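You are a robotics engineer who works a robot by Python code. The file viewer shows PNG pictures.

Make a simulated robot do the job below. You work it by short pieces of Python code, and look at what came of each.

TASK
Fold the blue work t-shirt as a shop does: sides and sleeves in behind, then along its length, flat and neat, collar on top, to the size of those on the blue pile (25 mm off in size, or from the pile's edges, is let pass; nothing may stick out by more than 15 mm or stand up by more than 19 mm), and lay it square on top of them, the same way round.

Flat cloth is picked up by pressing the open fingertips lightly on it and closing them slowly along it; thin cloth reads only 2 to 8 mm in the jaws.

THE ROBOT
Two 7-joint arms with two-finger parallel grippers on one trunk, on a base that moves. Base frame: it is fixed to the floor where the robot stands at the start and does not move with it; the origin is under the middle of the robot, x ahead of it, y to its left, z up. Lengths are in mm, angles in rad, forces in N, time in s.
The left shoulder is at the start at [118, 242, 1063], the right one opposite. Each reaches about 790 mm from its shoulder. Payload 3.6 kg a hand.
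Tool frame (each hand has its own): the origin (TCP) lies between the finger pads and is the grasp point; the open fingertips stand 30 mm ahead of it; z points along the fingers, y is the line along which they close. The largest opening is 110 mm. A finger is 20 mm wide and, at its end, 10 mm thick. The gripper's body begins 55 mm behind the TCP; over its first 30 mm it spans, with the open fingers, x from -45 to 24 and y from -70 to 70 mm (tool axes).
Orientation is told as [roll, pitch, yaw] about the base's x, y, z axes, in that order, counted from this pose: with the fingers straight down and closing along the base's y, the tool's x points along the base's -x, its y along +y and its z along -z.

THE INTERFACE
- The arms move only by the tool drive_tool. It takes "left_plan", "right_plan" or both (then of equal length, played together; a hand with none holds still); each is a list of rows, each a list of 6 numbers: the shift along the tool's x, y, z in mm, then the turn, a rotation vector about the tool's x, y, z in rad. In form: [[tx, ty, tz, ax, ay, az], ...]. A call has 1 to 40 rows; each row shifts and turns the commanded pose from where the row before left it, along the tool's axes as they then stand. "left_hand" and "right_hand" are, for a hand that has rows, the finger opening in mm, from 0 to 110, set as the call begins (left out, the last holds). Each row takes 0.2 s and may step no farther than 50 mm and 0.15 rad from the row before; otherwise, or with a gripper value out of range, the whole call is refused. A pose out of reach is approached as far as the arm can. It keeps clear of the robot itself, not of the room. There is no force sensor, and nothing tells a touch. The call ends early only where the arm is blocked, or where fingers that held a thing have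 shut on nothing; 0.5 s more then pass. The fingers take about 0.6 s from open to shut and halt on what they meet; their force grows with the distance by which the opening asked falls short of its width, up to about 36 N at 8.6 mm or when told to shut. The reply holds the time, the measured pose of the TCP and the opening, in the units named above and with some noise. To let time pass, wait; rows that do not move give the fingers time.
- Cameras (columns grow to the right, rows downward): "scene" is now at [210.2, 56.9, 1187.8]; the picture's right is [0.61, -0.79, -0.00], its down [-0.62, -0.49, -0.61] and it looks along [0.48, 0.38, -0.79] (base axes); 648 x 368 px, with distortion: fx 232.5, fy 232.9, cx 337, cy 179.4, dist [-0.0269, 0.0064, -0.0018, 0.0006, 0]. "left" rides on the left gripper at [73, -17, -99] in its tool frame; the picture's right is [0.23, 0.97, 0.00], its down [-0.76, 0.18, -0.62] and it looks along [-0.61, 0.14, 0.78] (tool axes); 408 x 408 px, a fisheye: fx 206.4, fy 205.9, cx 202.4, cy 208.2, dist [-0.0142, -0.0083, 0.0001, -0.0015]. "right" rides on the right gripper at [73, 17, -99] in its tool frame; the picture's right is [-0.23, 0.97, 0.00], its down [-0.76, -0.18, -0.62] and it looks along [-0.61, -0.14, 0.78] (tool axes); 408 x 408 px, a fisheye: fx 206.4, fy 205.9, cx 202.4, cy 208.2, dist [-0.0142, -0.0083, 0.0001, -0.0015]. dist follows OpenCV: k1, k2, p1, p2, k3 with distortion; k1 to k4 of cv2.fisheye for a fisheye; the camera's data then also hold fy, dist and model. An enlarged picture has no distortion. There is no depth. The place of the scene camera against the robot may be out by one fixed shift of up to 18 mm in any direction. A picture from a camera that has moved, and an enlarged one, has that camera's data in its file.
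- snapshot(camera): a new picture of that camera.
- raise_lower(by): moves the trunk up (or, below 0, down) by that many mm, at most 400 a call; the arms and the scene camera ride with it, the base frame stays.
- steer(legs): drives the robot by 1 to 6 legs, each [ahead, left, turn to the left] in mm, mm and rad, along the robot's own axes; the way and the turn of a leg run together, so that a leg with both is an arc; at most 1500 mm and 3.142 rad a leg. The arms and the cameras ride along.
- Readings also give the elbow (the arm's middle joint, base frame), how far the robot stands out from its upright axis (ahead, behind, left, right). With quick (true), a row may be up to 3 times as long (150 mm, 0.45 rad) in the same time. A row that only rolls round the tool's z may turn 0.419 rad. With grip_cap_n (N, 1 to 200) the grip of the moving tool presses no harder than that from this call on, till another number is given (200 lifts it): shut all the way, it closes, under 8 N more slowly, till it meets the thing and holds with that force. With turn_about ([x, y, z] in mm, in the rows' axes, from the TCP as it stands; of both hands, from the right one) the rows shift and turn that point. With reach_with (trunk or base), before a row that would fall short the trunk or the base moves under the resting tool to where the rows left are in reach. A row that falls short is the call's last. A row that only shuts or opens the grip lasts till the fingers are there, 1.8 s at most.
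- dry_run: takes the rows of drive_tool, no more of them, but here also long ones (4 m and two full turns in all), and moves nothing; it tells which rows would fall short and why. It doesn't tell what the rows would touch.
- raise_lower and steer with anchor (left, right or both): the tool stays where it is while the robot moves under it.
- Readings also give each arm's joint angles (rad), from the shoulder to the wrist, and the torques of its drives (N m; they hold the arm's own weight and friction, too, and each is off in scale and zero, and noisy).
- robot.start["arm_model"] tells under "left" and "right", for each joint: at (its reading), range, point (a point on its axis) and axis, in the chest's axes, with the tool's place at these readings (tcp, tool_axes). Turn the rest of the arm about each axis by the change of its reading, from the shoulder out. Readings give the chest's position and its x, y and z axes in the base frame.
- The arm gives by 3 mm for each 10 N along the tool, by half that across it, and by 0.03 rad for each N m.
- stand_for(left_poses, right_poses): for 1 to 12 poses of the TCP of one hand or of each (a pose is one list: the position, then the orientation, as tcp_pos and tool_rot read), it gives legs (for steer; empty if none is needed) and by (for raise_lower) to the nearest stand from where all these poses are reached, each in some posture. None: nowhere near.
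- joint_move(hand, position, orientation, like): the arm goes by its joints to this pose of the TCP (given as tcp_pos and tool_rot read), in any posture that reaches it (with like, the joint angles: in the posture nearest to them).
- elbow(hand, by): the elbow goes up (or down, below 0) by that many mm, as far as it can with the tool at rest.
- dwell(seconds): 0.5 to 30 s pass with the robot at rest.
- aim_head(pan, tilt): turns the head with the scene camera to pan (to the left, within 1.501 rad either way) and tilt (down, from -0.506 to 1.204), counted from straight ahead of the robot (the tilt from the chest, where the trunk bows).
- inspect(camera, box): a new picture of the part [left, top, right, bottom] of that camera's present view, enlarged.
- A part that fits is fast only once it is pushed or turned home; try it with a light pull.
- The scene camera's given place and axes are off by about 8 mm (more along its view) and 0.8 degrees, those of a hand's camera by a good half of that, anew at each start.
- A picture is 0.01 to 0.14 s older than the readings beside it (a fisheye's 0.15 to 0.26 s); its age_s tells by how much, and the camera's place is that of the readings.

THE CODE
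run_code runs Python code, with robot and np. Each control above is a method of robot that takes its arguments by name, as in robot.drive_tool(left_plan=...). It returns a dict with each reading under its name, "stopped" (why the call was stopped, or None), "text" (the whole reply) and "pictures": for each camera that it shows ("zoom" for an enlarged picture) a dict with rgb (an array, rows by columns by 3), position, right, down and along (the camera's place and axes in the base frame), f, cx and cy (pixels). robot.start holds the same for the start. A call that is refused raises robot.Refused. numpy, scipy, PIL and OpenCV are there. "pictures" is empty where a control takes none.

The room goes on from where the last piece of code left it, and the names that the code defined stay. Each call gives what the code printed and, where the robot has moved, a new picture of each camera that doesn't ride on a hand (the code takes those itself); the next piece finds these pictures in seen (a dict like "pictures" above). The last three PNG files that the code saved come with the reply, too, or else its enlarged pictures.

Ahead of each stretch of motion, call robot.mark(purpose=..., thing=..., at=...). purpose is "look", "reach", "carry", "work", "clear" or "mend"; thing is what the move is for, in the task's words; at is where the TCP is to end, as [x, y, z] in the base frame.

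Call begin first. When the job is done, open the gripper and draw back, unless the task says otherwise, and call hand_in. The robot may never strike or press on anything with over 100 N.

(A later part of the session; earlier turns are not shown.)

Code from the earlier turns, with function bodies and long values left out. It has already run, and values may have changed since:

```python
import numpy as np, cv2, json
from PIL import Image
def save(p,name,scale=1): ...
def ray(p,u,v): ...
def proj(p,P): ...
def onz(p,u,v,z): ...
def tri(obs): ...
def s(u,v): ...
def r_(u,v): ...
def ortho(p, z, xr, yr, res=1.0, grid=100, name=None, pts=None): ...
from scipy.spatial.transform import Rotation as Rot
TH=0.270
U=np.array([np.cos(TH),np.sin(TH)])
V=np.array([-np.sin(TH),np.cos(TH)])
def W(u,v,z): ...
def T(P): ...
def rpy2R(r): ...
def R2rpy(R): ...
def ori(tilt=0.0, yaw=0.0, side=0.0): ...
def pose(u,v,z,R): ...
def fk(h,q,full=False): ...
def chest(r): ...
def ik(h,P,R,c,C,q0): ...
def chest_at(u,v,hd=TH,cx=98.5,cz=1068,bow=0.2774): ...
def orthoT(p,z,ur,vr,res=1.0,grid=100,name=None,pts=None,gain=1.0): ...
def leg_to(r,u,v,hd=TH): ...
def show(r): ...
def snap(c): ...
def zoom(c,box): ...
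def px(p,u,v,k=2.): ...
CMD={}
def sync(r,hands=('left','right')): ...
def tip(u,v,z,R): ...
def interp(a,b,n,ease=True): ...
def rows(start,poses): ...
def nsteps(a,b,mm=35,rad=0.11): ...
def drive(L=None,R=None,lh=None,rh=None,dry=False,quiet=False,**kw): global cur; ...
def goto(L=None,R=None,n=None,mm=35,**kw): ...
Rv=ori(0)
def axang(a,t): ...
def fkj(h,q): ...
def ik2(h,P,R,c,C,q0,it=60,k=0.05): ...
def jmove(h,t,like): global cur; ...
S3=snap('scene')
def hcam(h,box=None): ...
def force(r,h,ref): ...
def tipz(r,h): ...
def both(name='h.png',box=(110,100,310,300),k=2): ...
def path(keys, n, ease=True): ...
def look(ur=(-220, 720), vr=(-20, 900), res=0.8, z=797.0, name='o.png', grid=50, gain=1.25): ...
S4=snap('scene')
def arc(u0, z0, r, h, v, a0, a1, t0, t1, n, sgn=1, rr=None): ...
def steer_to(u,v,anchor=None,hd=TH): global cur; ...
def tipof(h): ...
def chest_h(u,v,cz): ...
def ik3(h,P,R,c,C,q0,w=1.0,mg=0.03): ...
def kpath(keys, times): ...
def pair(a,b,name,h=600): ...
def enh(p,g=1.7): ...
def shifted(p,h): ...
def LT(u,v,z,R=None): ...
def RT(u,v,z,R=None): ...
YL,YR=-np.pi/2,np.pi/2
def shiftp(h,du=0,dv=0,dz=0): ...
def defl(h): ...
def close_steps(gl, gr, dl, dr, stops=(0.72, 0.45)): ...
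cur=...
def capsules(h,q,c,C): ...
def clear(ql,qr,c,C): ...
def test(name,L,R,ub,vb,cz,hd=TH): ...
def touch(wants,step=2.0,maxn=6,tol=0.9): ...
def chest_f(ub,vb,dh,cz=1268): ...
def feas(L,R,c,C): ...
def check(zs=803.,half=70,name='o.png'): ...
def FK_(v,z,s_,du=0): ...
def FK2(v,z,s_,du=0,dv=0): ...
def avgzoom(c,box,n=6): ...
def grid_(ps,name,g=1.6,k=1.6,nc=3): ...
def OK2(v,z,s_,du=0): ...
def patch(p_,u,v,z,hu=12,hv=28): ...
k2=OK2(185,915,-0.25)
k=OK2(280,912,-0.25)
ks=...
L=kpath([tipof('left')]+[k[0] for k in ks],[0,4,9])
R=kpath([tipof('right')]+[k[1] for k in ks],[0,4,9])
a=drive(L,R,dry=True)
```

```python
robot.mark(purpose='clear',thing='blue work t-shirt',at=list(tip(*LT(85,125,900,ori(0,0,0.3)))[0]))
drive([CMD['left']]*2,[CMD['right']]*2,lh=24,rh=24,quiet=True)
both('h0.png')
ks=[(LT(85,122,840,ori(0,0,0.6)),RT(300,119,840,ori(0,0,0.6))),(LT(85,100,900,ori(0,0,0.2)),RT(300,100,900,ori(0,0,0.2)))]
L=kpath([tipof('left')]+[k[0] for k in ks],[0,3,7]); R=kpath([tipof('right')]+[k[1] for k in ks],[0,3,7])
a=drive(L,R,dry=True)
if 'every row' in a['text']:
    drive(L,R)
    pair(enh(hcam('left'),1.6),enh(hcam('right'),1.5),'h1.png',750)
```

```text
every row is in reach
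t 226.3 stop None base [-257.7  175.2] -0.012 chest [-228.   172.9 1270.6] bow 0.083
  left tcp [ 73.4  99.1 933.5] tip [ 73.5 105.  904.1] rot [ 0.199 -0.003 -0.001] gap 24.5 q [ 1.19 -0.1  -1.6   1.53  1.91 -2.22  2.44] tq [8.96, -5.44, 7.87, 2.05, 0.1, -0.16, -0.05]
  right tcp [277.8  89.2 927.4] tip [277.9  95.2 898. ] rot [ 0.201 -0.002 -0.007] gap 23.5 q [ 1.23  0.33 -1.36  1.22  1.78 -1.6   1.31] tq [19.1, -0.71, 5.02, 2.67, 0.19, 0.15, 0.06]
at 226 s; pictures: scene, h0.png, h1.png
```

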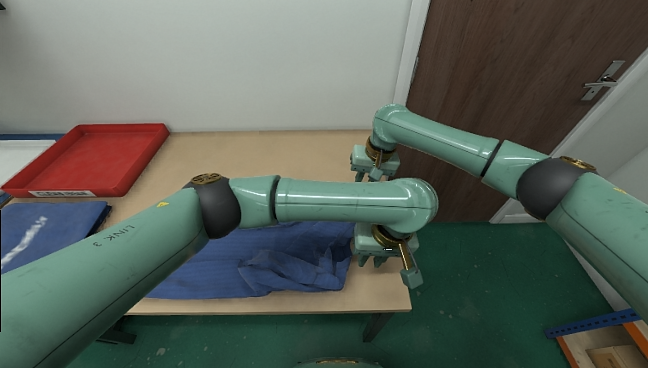

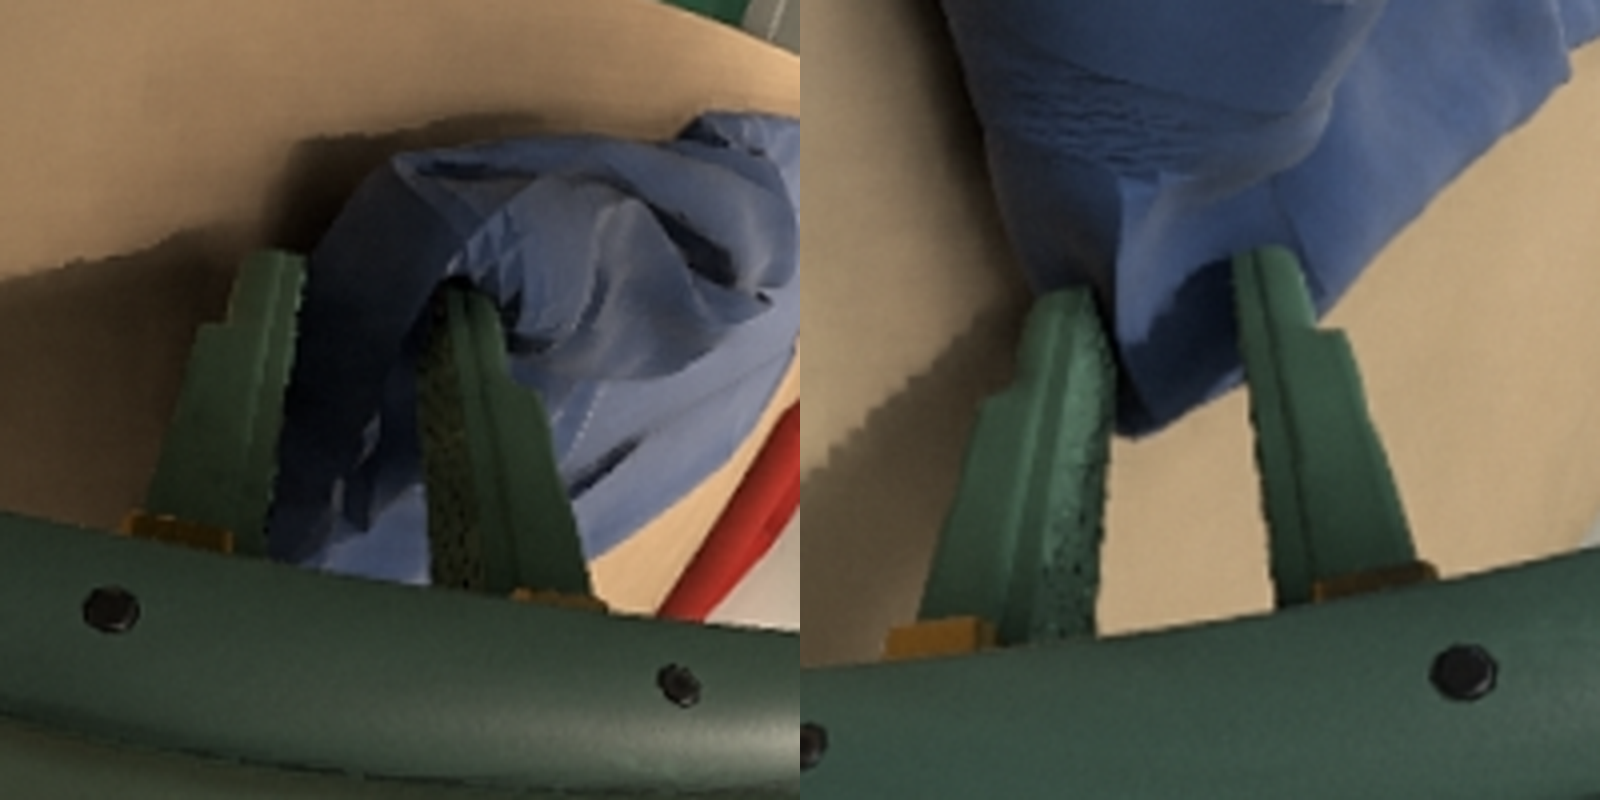

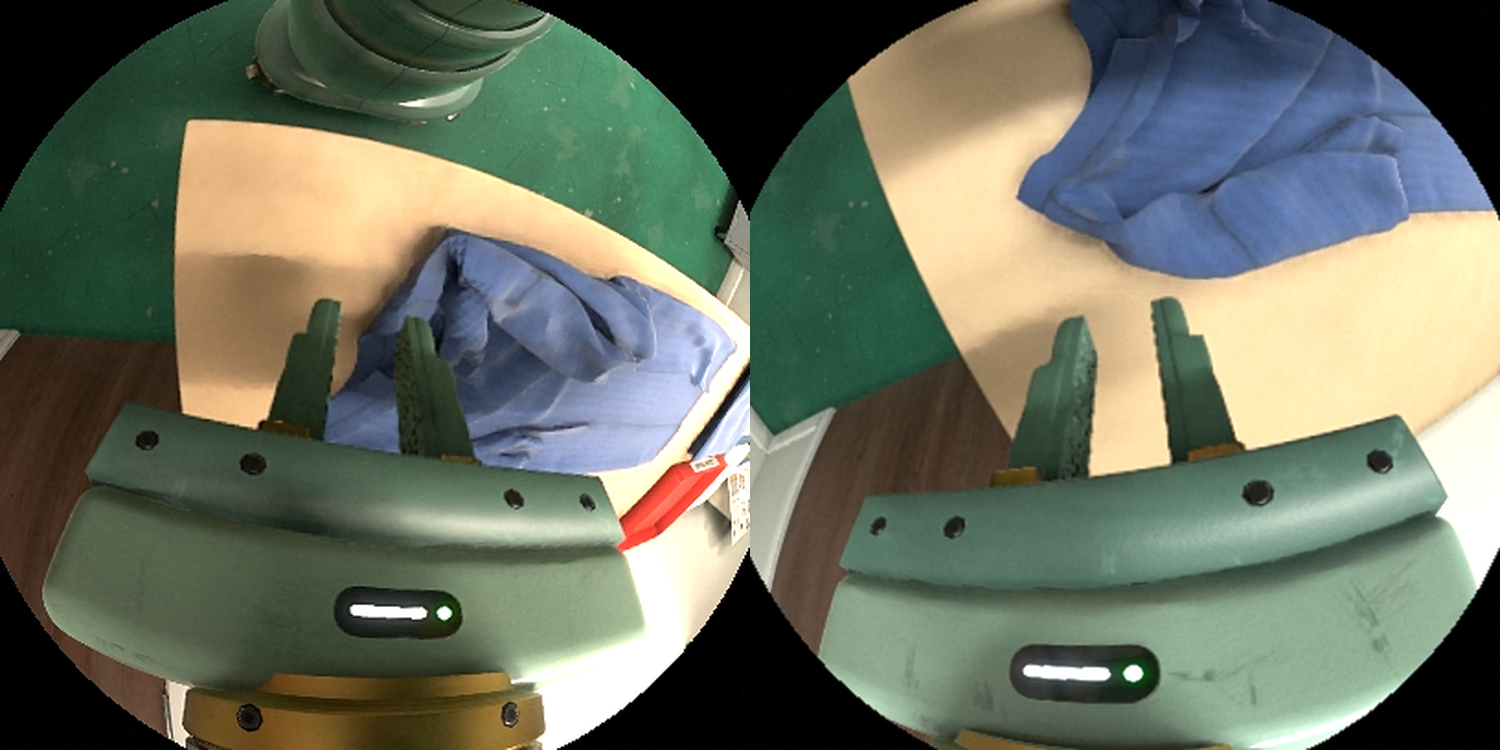

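```python
Zo=avgzoom('scene',[215,205,375,305],4)
save(dict(Zo,rgb=np.clip(Zo['rgb'].astype(float)*2.0,0,255).astype(np.uint8)),'s.png',2)
Lo=avgzoom('left',[170,105,380,275],4); Ro=avgzoom('right',[130,0,390,170],4)
a=orthoT(Zo,808,(0,240),(60,520),0.55,grid=20,gain=2.0)
b=orthoT(shifted(Lo,'left'),808,(0,240),(60,520),0.55,grid=20,gain=1.8)
c=orthoT(shifted(Ro,'right'),808,(130,370),(60,520),0.55,grid=20,gain=1.7)
d=orthoT(shifted(hcam('left'),'left'),808,(130,370),(60,520),0.55,grid=20,gain=1.7)
Image.fromarray(np.vstack([np.hstack([c,d]),np.hstack([a,b])])).save('o.png')
pair(enh(Lo,1.8),enh(Ro,1.6),'h0.png',800)
```

```text
at 226 s; pictures: s.png, o.png, h0.png
```

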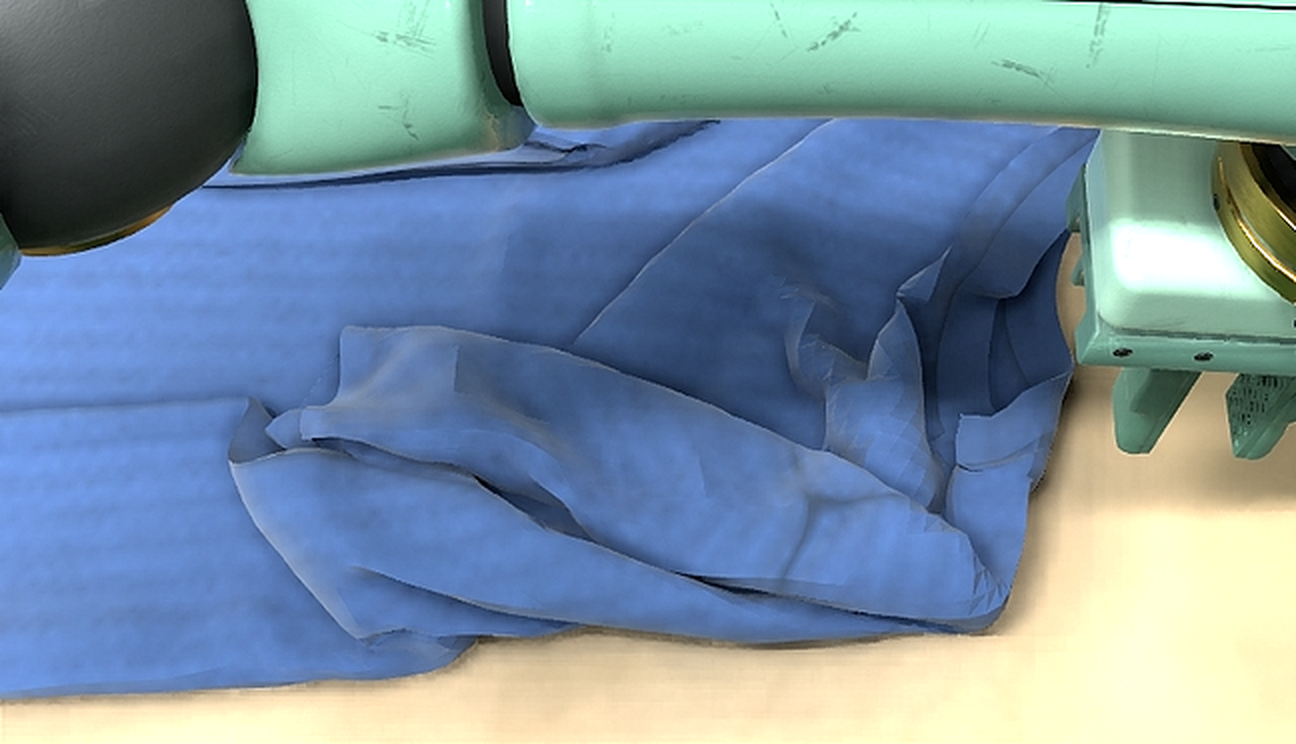

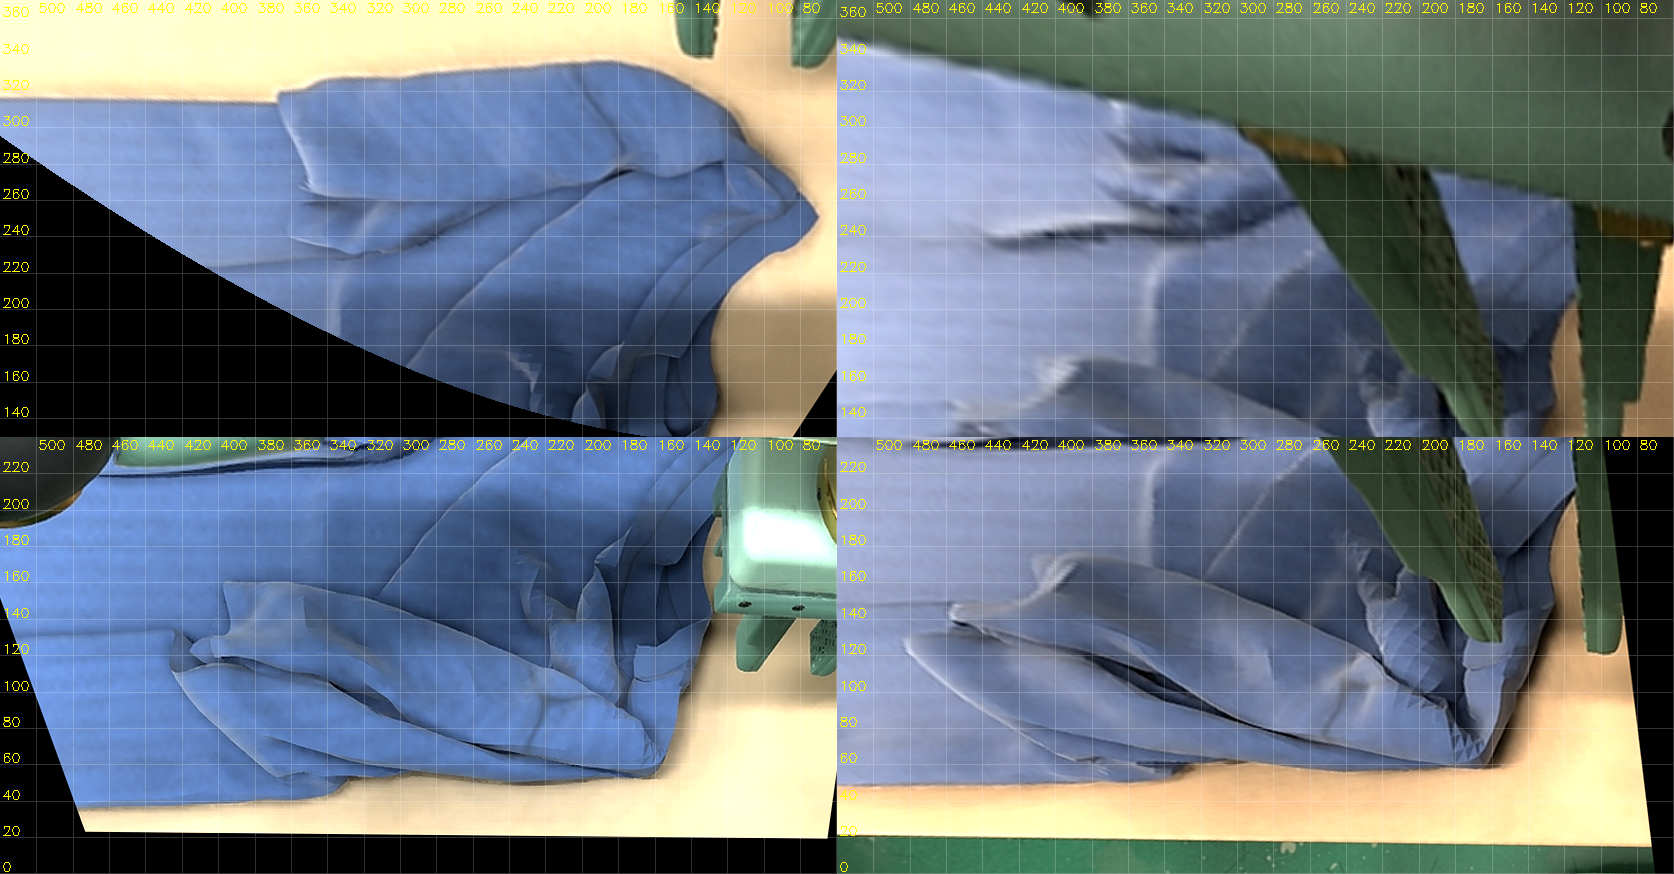

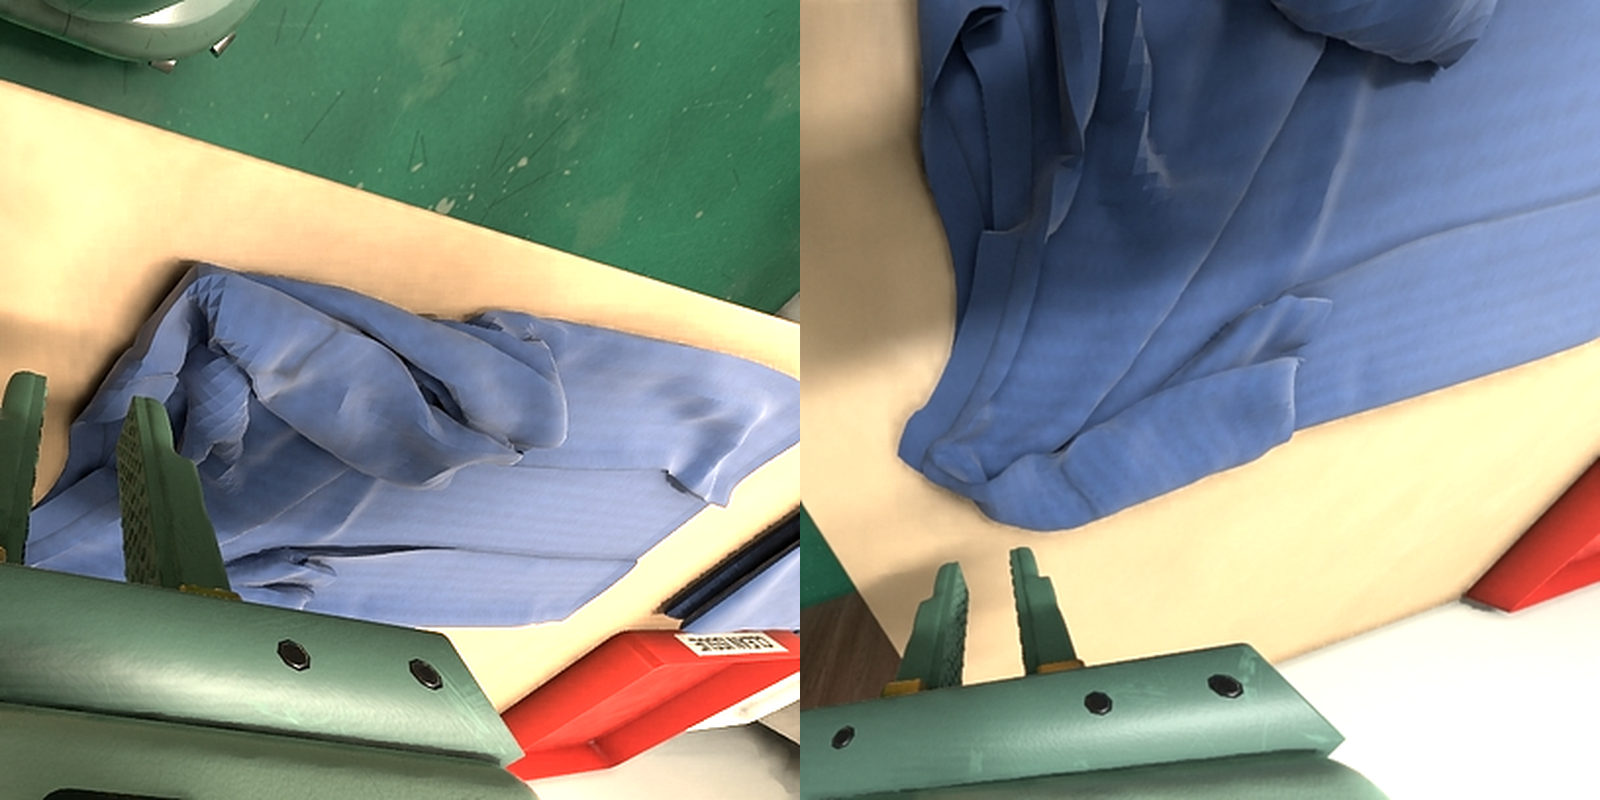

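```python
a=orthoT(S3,799,(-40,400),(80,460),0.6,grid=20,gain=1.4); b=orthoT(S4,799,(120,560),(80,460),0.6,grid=20,gain=1.4)
pair(a,b,'o.png',a.shape[0])
R2_=avgzoom('right',[190,0,330,90],4); save(enh(R2_,2.0) if isinstance(enh(R2_,2.0),dict) else dict(R2_,rgb=enh(R2_,2.0)),'h0.png',2)
Zc2=avgzoom('scene',[295,225,365,300],4); Lc2=avgzoom('left',[195,115,285,205],4)
pair(enh(Zc2,2.2),enh(Lc2,2.2),'s.png',816); print(Zc2['rgb'].shape,Lc2['rgb'].shape)
```

```text
(372, 648, 3) (408, 408, 3)
at 226 s; pictures: o.png, h0.png
```

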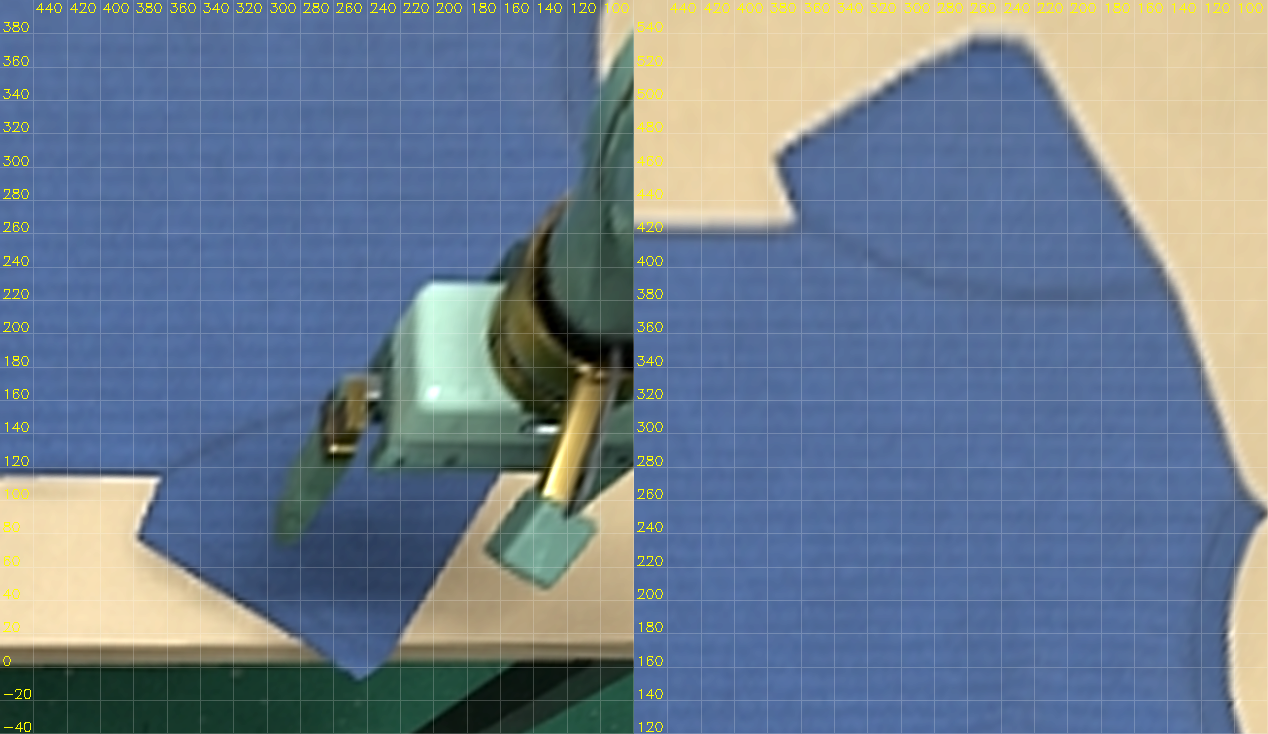

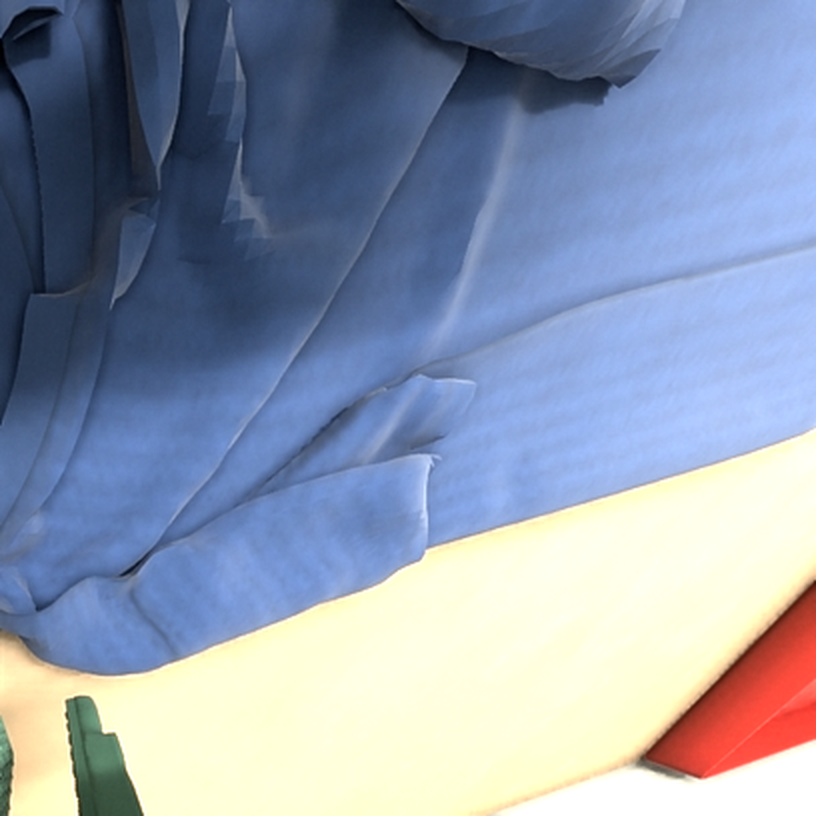

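```python
pair(enh(Zc2,2.2),enh(Lc2,2.2),'s2.png',700)
print(T(Zo['position']),T(shifted(Lo,'left')['position']),T(shifted(Ro,'right')['position']))
def oriD(az,tl,flip=0):
    # fingers close in the vertical plane of azimuth az (from +u toward +v); they lean by tl toward az
    R0=ori(0,az-np.pi/2+flip*np.pi,0); ax=np.r_[-np.sin(az)*U+np.cos(az)*V,0]
    return Rot.from_rotvec(-tl*ax).as_matrix()@R0
for R_ in (oriD(0,0.5),oriD(np.pi/2,0.5),oriD(0,-0.7)): print(T(R_[:,2]+W(0,0,0)).round(2),T(R_[:,1]+W(0,0,0)).round(2),T(R_[:,0]+W(0,0,0)).round(2))
for ub,vb,dh in((-258,175,0),(-258,240,0),(-258,300,0),(-258,240,0.2)):
    test('grip',LT(150,375,810,oriD(0.1,-0.7)),RT(75,178,813,Rv),ub,vb,1268,hd=TH+dh)
    test('end ',LT(235,235,815,oriD(0.1,-0.7)),RT(52,108,812,ori(0,0,0.6)),ub,vb,1268,hd=TH+dh)
```

```text
[-112.3  171.9 1402. ] [   8.8   57.7 1027.2] [ 229.5   91.8 1022.3]
[ 0.5  0.  -0.9] [ 0.9 -0.   0.5] [ 0.  1. -0.]
[-0.   0.5 -0.9] [0.  0.9 0.5] [-1. -0. -0.]
[-0.6 -0.  -0.8] [ 0.8  0.  -0.6] [0. 1. 0.]
grip base(-258,175,1268,0.0) L e0 m0.56 q4 0.9 | R e0 m0.64 q4 1.8 | clear 127
end  base(-258,175,1268,0.0) L e40 m0.16 q4 0.2 | R e0 m0.48 q4 2.0 | clear 180
grip base(-258,240,1268,0.0) L e0 m0.59 q4 0.8 | R e0 m0.60 q4 1.9 | clear 127
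end  base(-258,240,1268,0.0) L e54 m0.15 q4 0.2 | R e0 m0.47 q4 2.0 | clear 177
grip base(-258,300,1268,0.0) L e0 m0.46 q4 0.7 | R e0 m0.50 q4 2.0 | clear 127
end  base(-258,300,1268,0.0) L e70 m0.07 q4 0.2 | R e0 m0.51 q4 2.0 | clear 177
grip base(-258,240,1268,0.2) L e9 m0.16 q4 0.2 | R e0 m0.44 q4 2.1 | clear 124
end  base(-258,240,1268,0.2) L e86 m0.03 q4 0.3 | R e0 m0.36 q4 2.2 | clear 168
at 226 s; pictures: s2.png
```

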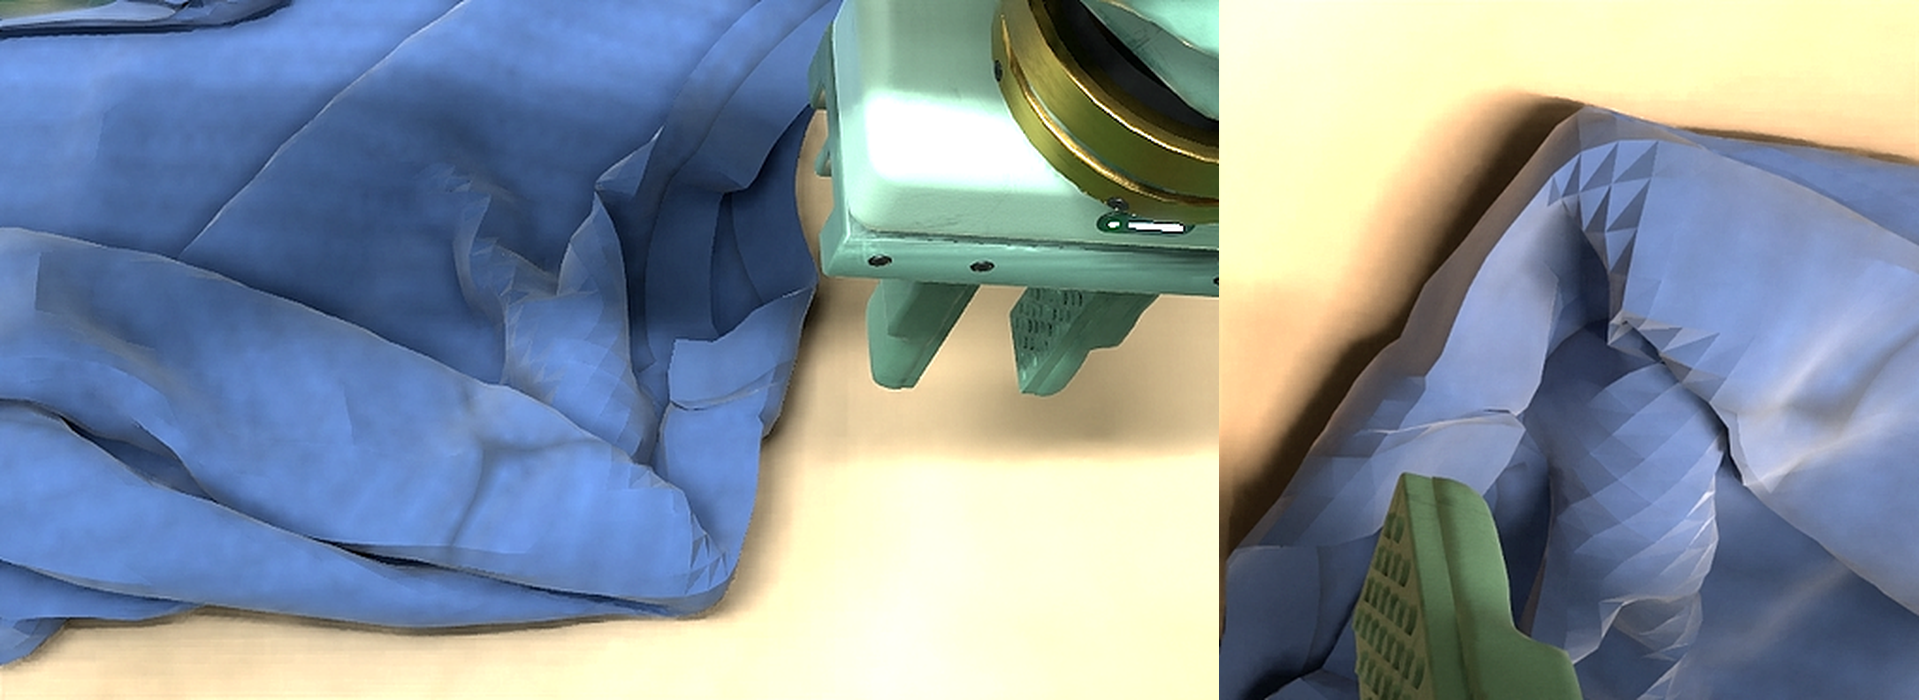

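```python
Ls_=shifted(Lc2,'left')
def tr(*obs):
    A=np.zeros((3,3)); b=np.zeros(3); rs=[]
    for p_,x,y in obs:
        d=ray(p_,x,y); d=d/np.linalg.norm(d); M=np.eye(3)-np.outer(d,d); A+=M; b+=M@p_['position']; rs.append((M,p_['position']))
    P=np.linalg.solve(A,b); return T(P).round(0),round(max(np.linalg.norm(M@(P-o)) for M,o in rs),1)
k1=700/372; k2=700/408
for nm,s_,l_ in (('rib junction',(668,405),(1520,412)),('S corner',(715,605),(1590,108)),('kink',(685,492),(1612,330)),('sh point',(497,388),(1745,485)),('armhole low',(452,545),(1915,290)),('rib outer',(765,437),(1402,342))):
    print(nm,tr((Zc2,s_[0]/k1,s_[1]/k1),(Ls_,(l_[0]-1219)/k2,l_[1]/k2)))
Lo_=shifted(Lo,'left'); k2=800/408
for nm,s_,l_ in (('C1',(343,326),(447,484)),('tip',(303,425),(521,458)),('rim',(231,461),(563,440)),('C2',(360,640),(520,335)),('hem flap corner',None,None)):
    if s_: print(nm,tr((Zo,s_[0]/2,s_[1]/2),(Lo_,l_[0]/k2,l_[1]/k2)))
Zc3=avgzoom('scene',[235,235,305,295],4); Lc3=avgzoom('left',[250,135,340,225],4); Rc3=avgzoom('right',[230,0,320,50],4)
pair(enh(Zc3,2.2),enh(Lc3,1.7),'s2.png',700); save(dict(Rc3,rgb=enh(Rc3,2.0) if not isinstance(enh(Rc3,2.0),dict) else enh(Rc3,2.0)['rgb']),'h0.png',1.5)
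for ub,vb,dh in((-258,240,-0.3),(-258,300,-0.3),(-258,360,-0.3)):
    test('grip',LT(150,375,810,oriD(0.1,-0.7)),RT(90,190,820,Rv),ub,vb,1268,hd=TH+dh)
    test('end ',LT(235,235,815,oriD(0.1,-0.6)),RT(45,100,825,ori(0,0,0.3)),ub,vb,1268,hd=TH+dh)
```

```text
rib junction (array([107., 171., 813.]), np.float64(2.1))
S corner (array([ 54., 160., 820.]), np.float64(1.8))
kink (array([ 77., 167., 839.]), np.float64(4.0))
sh point (array([111., 218., 821.]), np.float64(3.5))
armhole low (array([ 69., 228., 825.]), np.float64(3.3))
rib outer (array([ 98., 145., 813.]), np.float64(1.6))
C1 (array([158., 392., 820.]), np.float64(2.9))
tip (array([114., 388., 846.]), np.float64(5.0))
rim (array([101., 409., 845.]), np.float64(3.6))
C2 (array([ 57., 366., 811.]), np.float64(4.7))
grip base(-258,240,1268,-0.3) L e0 m0.57 q4 1.3 | R e0 m0.49 q4 1.6 | clear 109
end  base(-258,240,1268,-0.3) L e0 m0.56 q4 0.6 | R e0 m0.56 q4 1.9 | clear 184
grip base(-258,300,1268,-0.3) L e0 m0.58 q4 1.2 | R e0 m0.66 q4 1.7 | clear 109
end  base(-258,300,1268,-0.3) L e8 m0.16 q4 0.2 | R e0 m0.56 q4 2.0 | clear 180
grip base(-258,360,1268,-0.3) L e0 m0.61 q4 1.1 | R e0 m0.74 q4 1.8 | clear 109
end  base(-258,360,1268,-0.3) L e28 m0.16 q4 0.2 | R e0 m0.60 q4 1.9 | clear 173
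at 226 s; pictures: s2.png, h0.png
```

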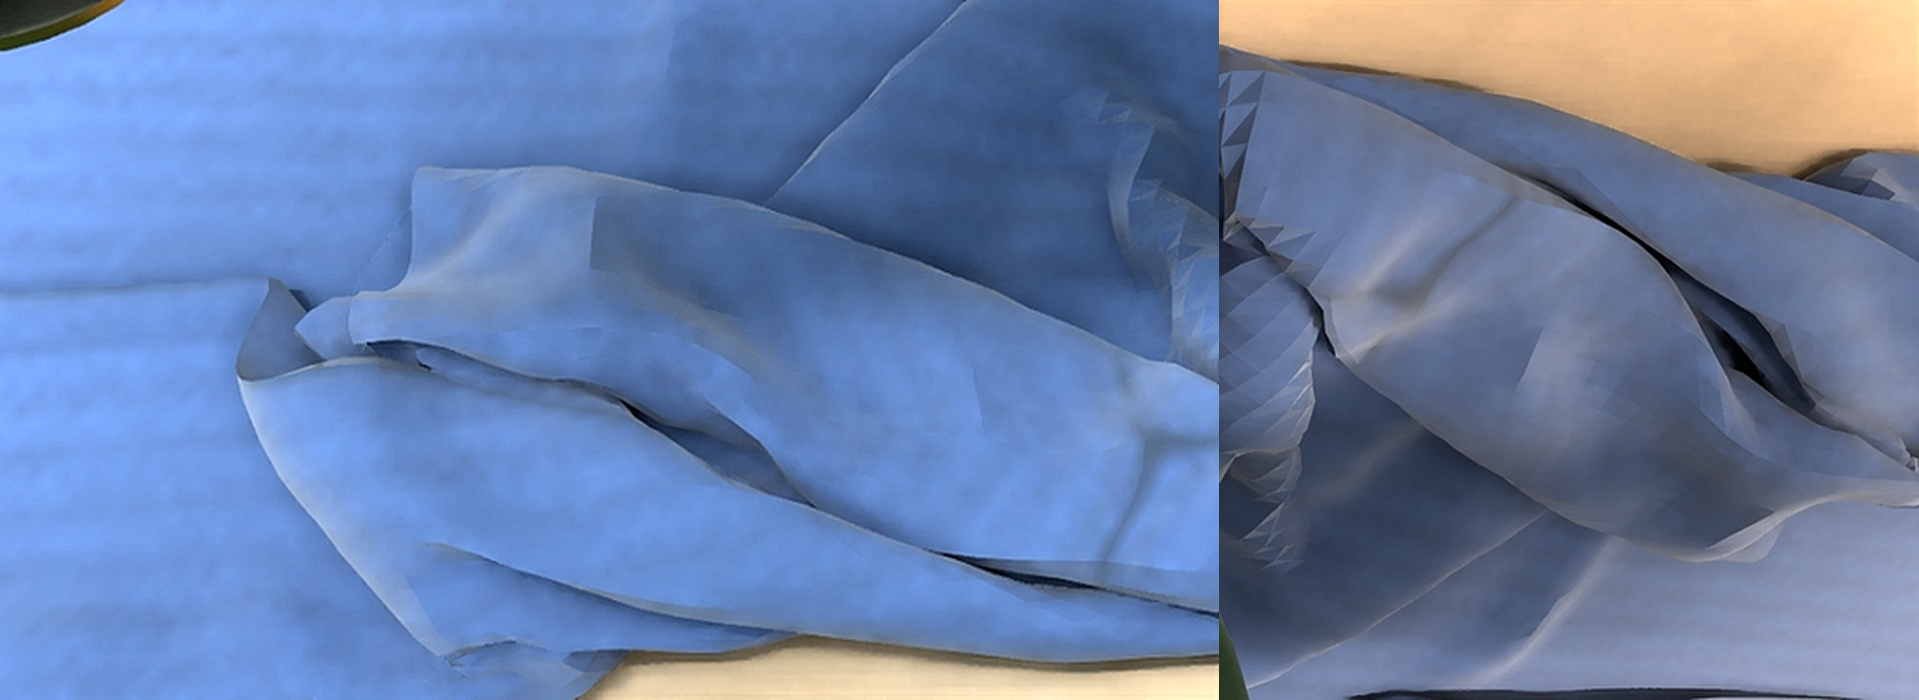

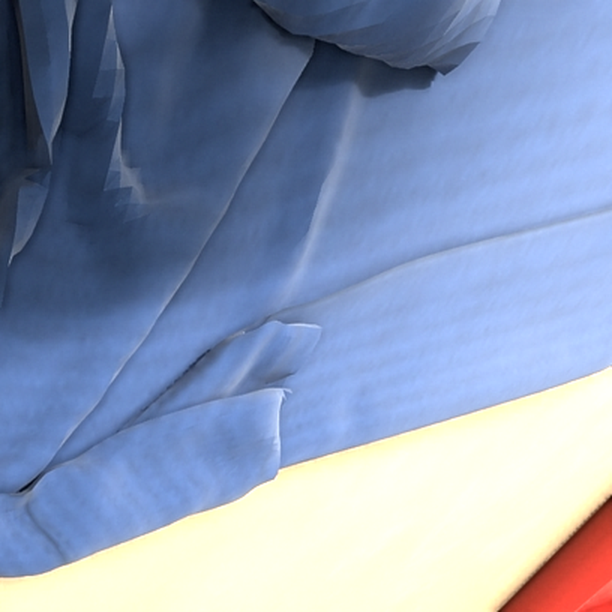

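```python
robot.mark(purpose='mend',thing='blue work t-shirt: near shoulder, to draw it out flat',at=list(tip(*RT(74,168,820))[0]))
L=kpath([tipof('left'),LT(100,260,915,ori(0,-0.8,0.05)),LT(150,400,895,ori(0,YL,0)),LT(150,400,895,ori(0,YL,0))],[0,6,12,13])
R=kpath([tipof('right'),RT(270,100,900,ori(0,0,0.15)),RT(130,140,895,ori(0,0,0.05)),RT(74,168,862)],[0,4,10,13])
a=drive(L,R,dry=True)
if 'every row' in a['text']:
    drive(L,R,lh=40,rh=38)
    both('h0.png')
    pair(enh(hcam('left'),1.6),enh(hcam('right'),1.5),'h1.png',750)
    Z=look(ur=(0,360),vr=(50,560),res=0.45,z=808.,grid=20,gain=1.8)
```

```text
every row is in reach
t 229.4 stop None base [-257.7  175.1] -0.012 chest [-227.8  172.8 1270.3] bow 0.083
  left tcp [137.8 405.1 927.5] tip [137.7 405.1 897.5] rot [-0.004  0.    -1.569] gap 40.5 q [ 0.73  0.82 -0.92  1.99  1.72 -2.11  0.1 ] tq [8.15, 4.34, 7.33, 3.12, -0.04, -0.04, 0.0]
  right tcp [ 51.5 163.1 890.1] tip [ 51.5 163.1 860.1] rot [ 0.    -0.002  0.001] gap 37.4 q [ 1.18  0.26 -1.73  1.9   1.59 -1.77  2.25] tq [14.35, -2.72, 5.09, 3.66, 0.03, 0.07, 0.1]
at 229 s; pictures: scene, h0.png, h1.png, o.png
```

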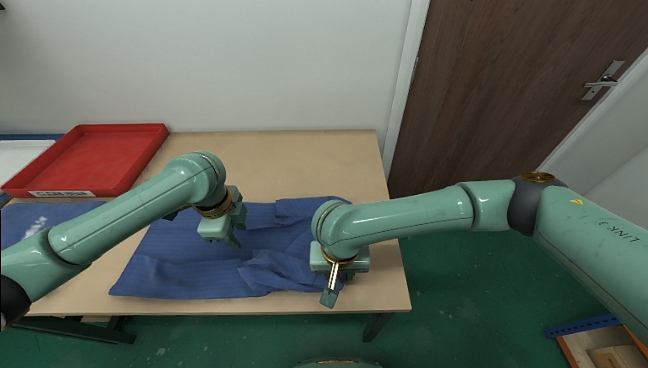

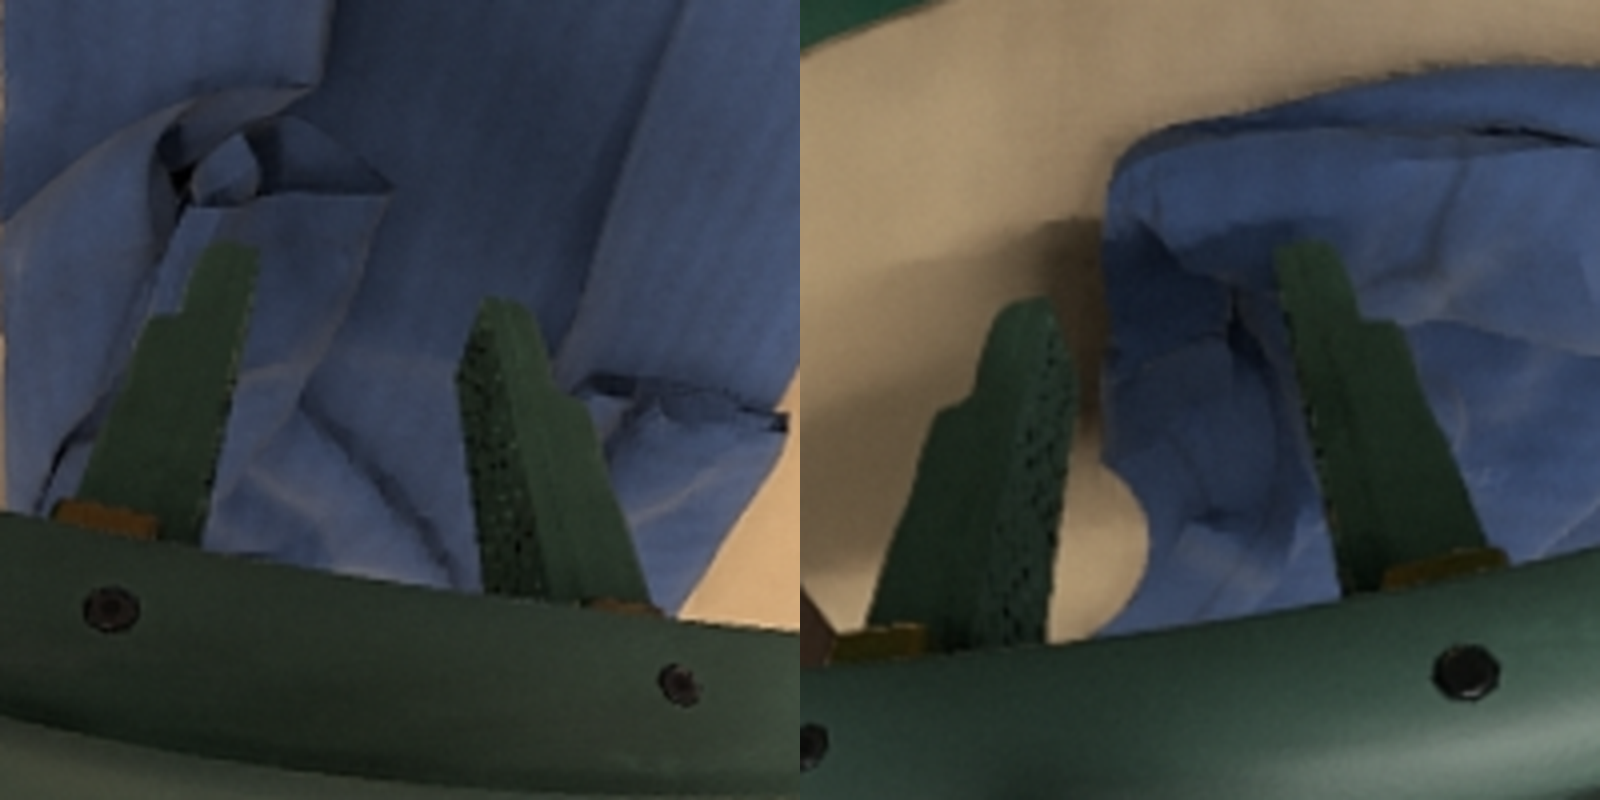

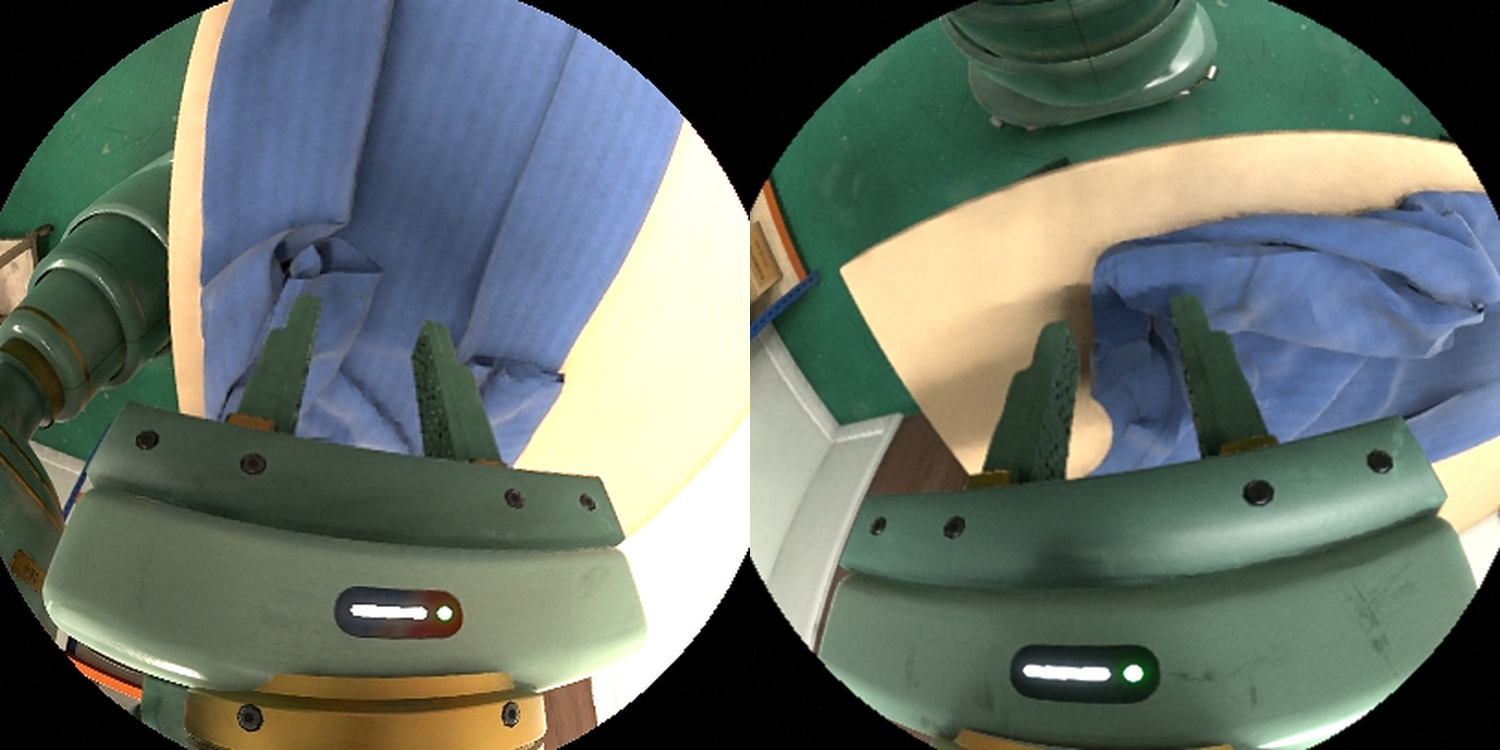

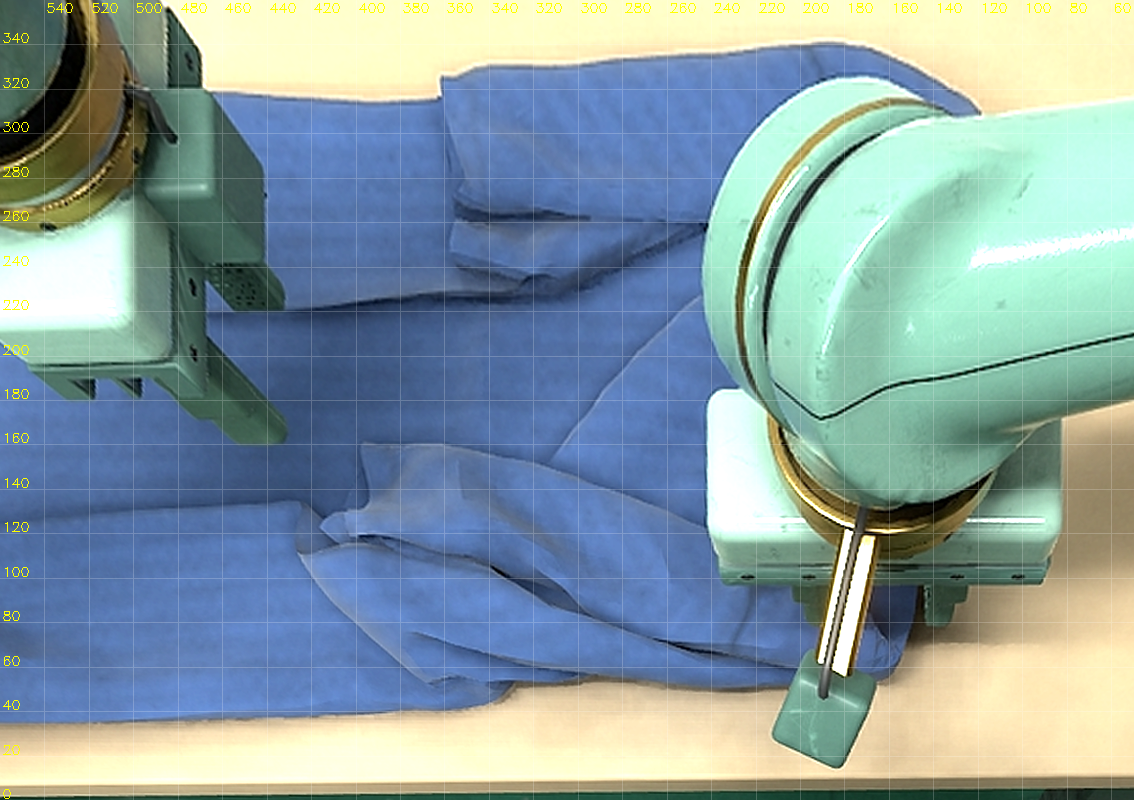

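```python
Rk=avgzoom('right',[170,120,270,220],4); Rk_=shifted(Rk,'right'); Lk=avgzoom('left',[120,100,230,210],4); Lk_=shifted(Lk,'left')
def mark(p_,pts,g=2.0,k=2):
    im=cv2.resize(np.clip(p_['rgb'].astype(float)*g,0,255).astype(np.uint8),None,fx=k,fy=k,interpolation=cv2.INTER_CUBIC)
    for i,q in enumerate(pts):
        x,y=proj(p_,np.array([W(*q)]))[0]; c=(int((x+.5)*k),int((y+.5)*k)); cv2.circle(im,c,3,(255,0,0),-1); cv2.putText(im,str(i),(c[0]+4,c[1]-4),0,0.6,(255,255,0),1)
    return im
pts=[(107,171,813),(54,160,820),(77,167,839),(111,218,821),(69,228,825),(98,145,813),(158,392,820),(114,388,846),(101,409,845)]
pair(mark(Rk_,pts,2.4),mark(Lk_,pts,2.2),'h0.png',816)
```

```text
at 229 s; pictures: h0.png
```

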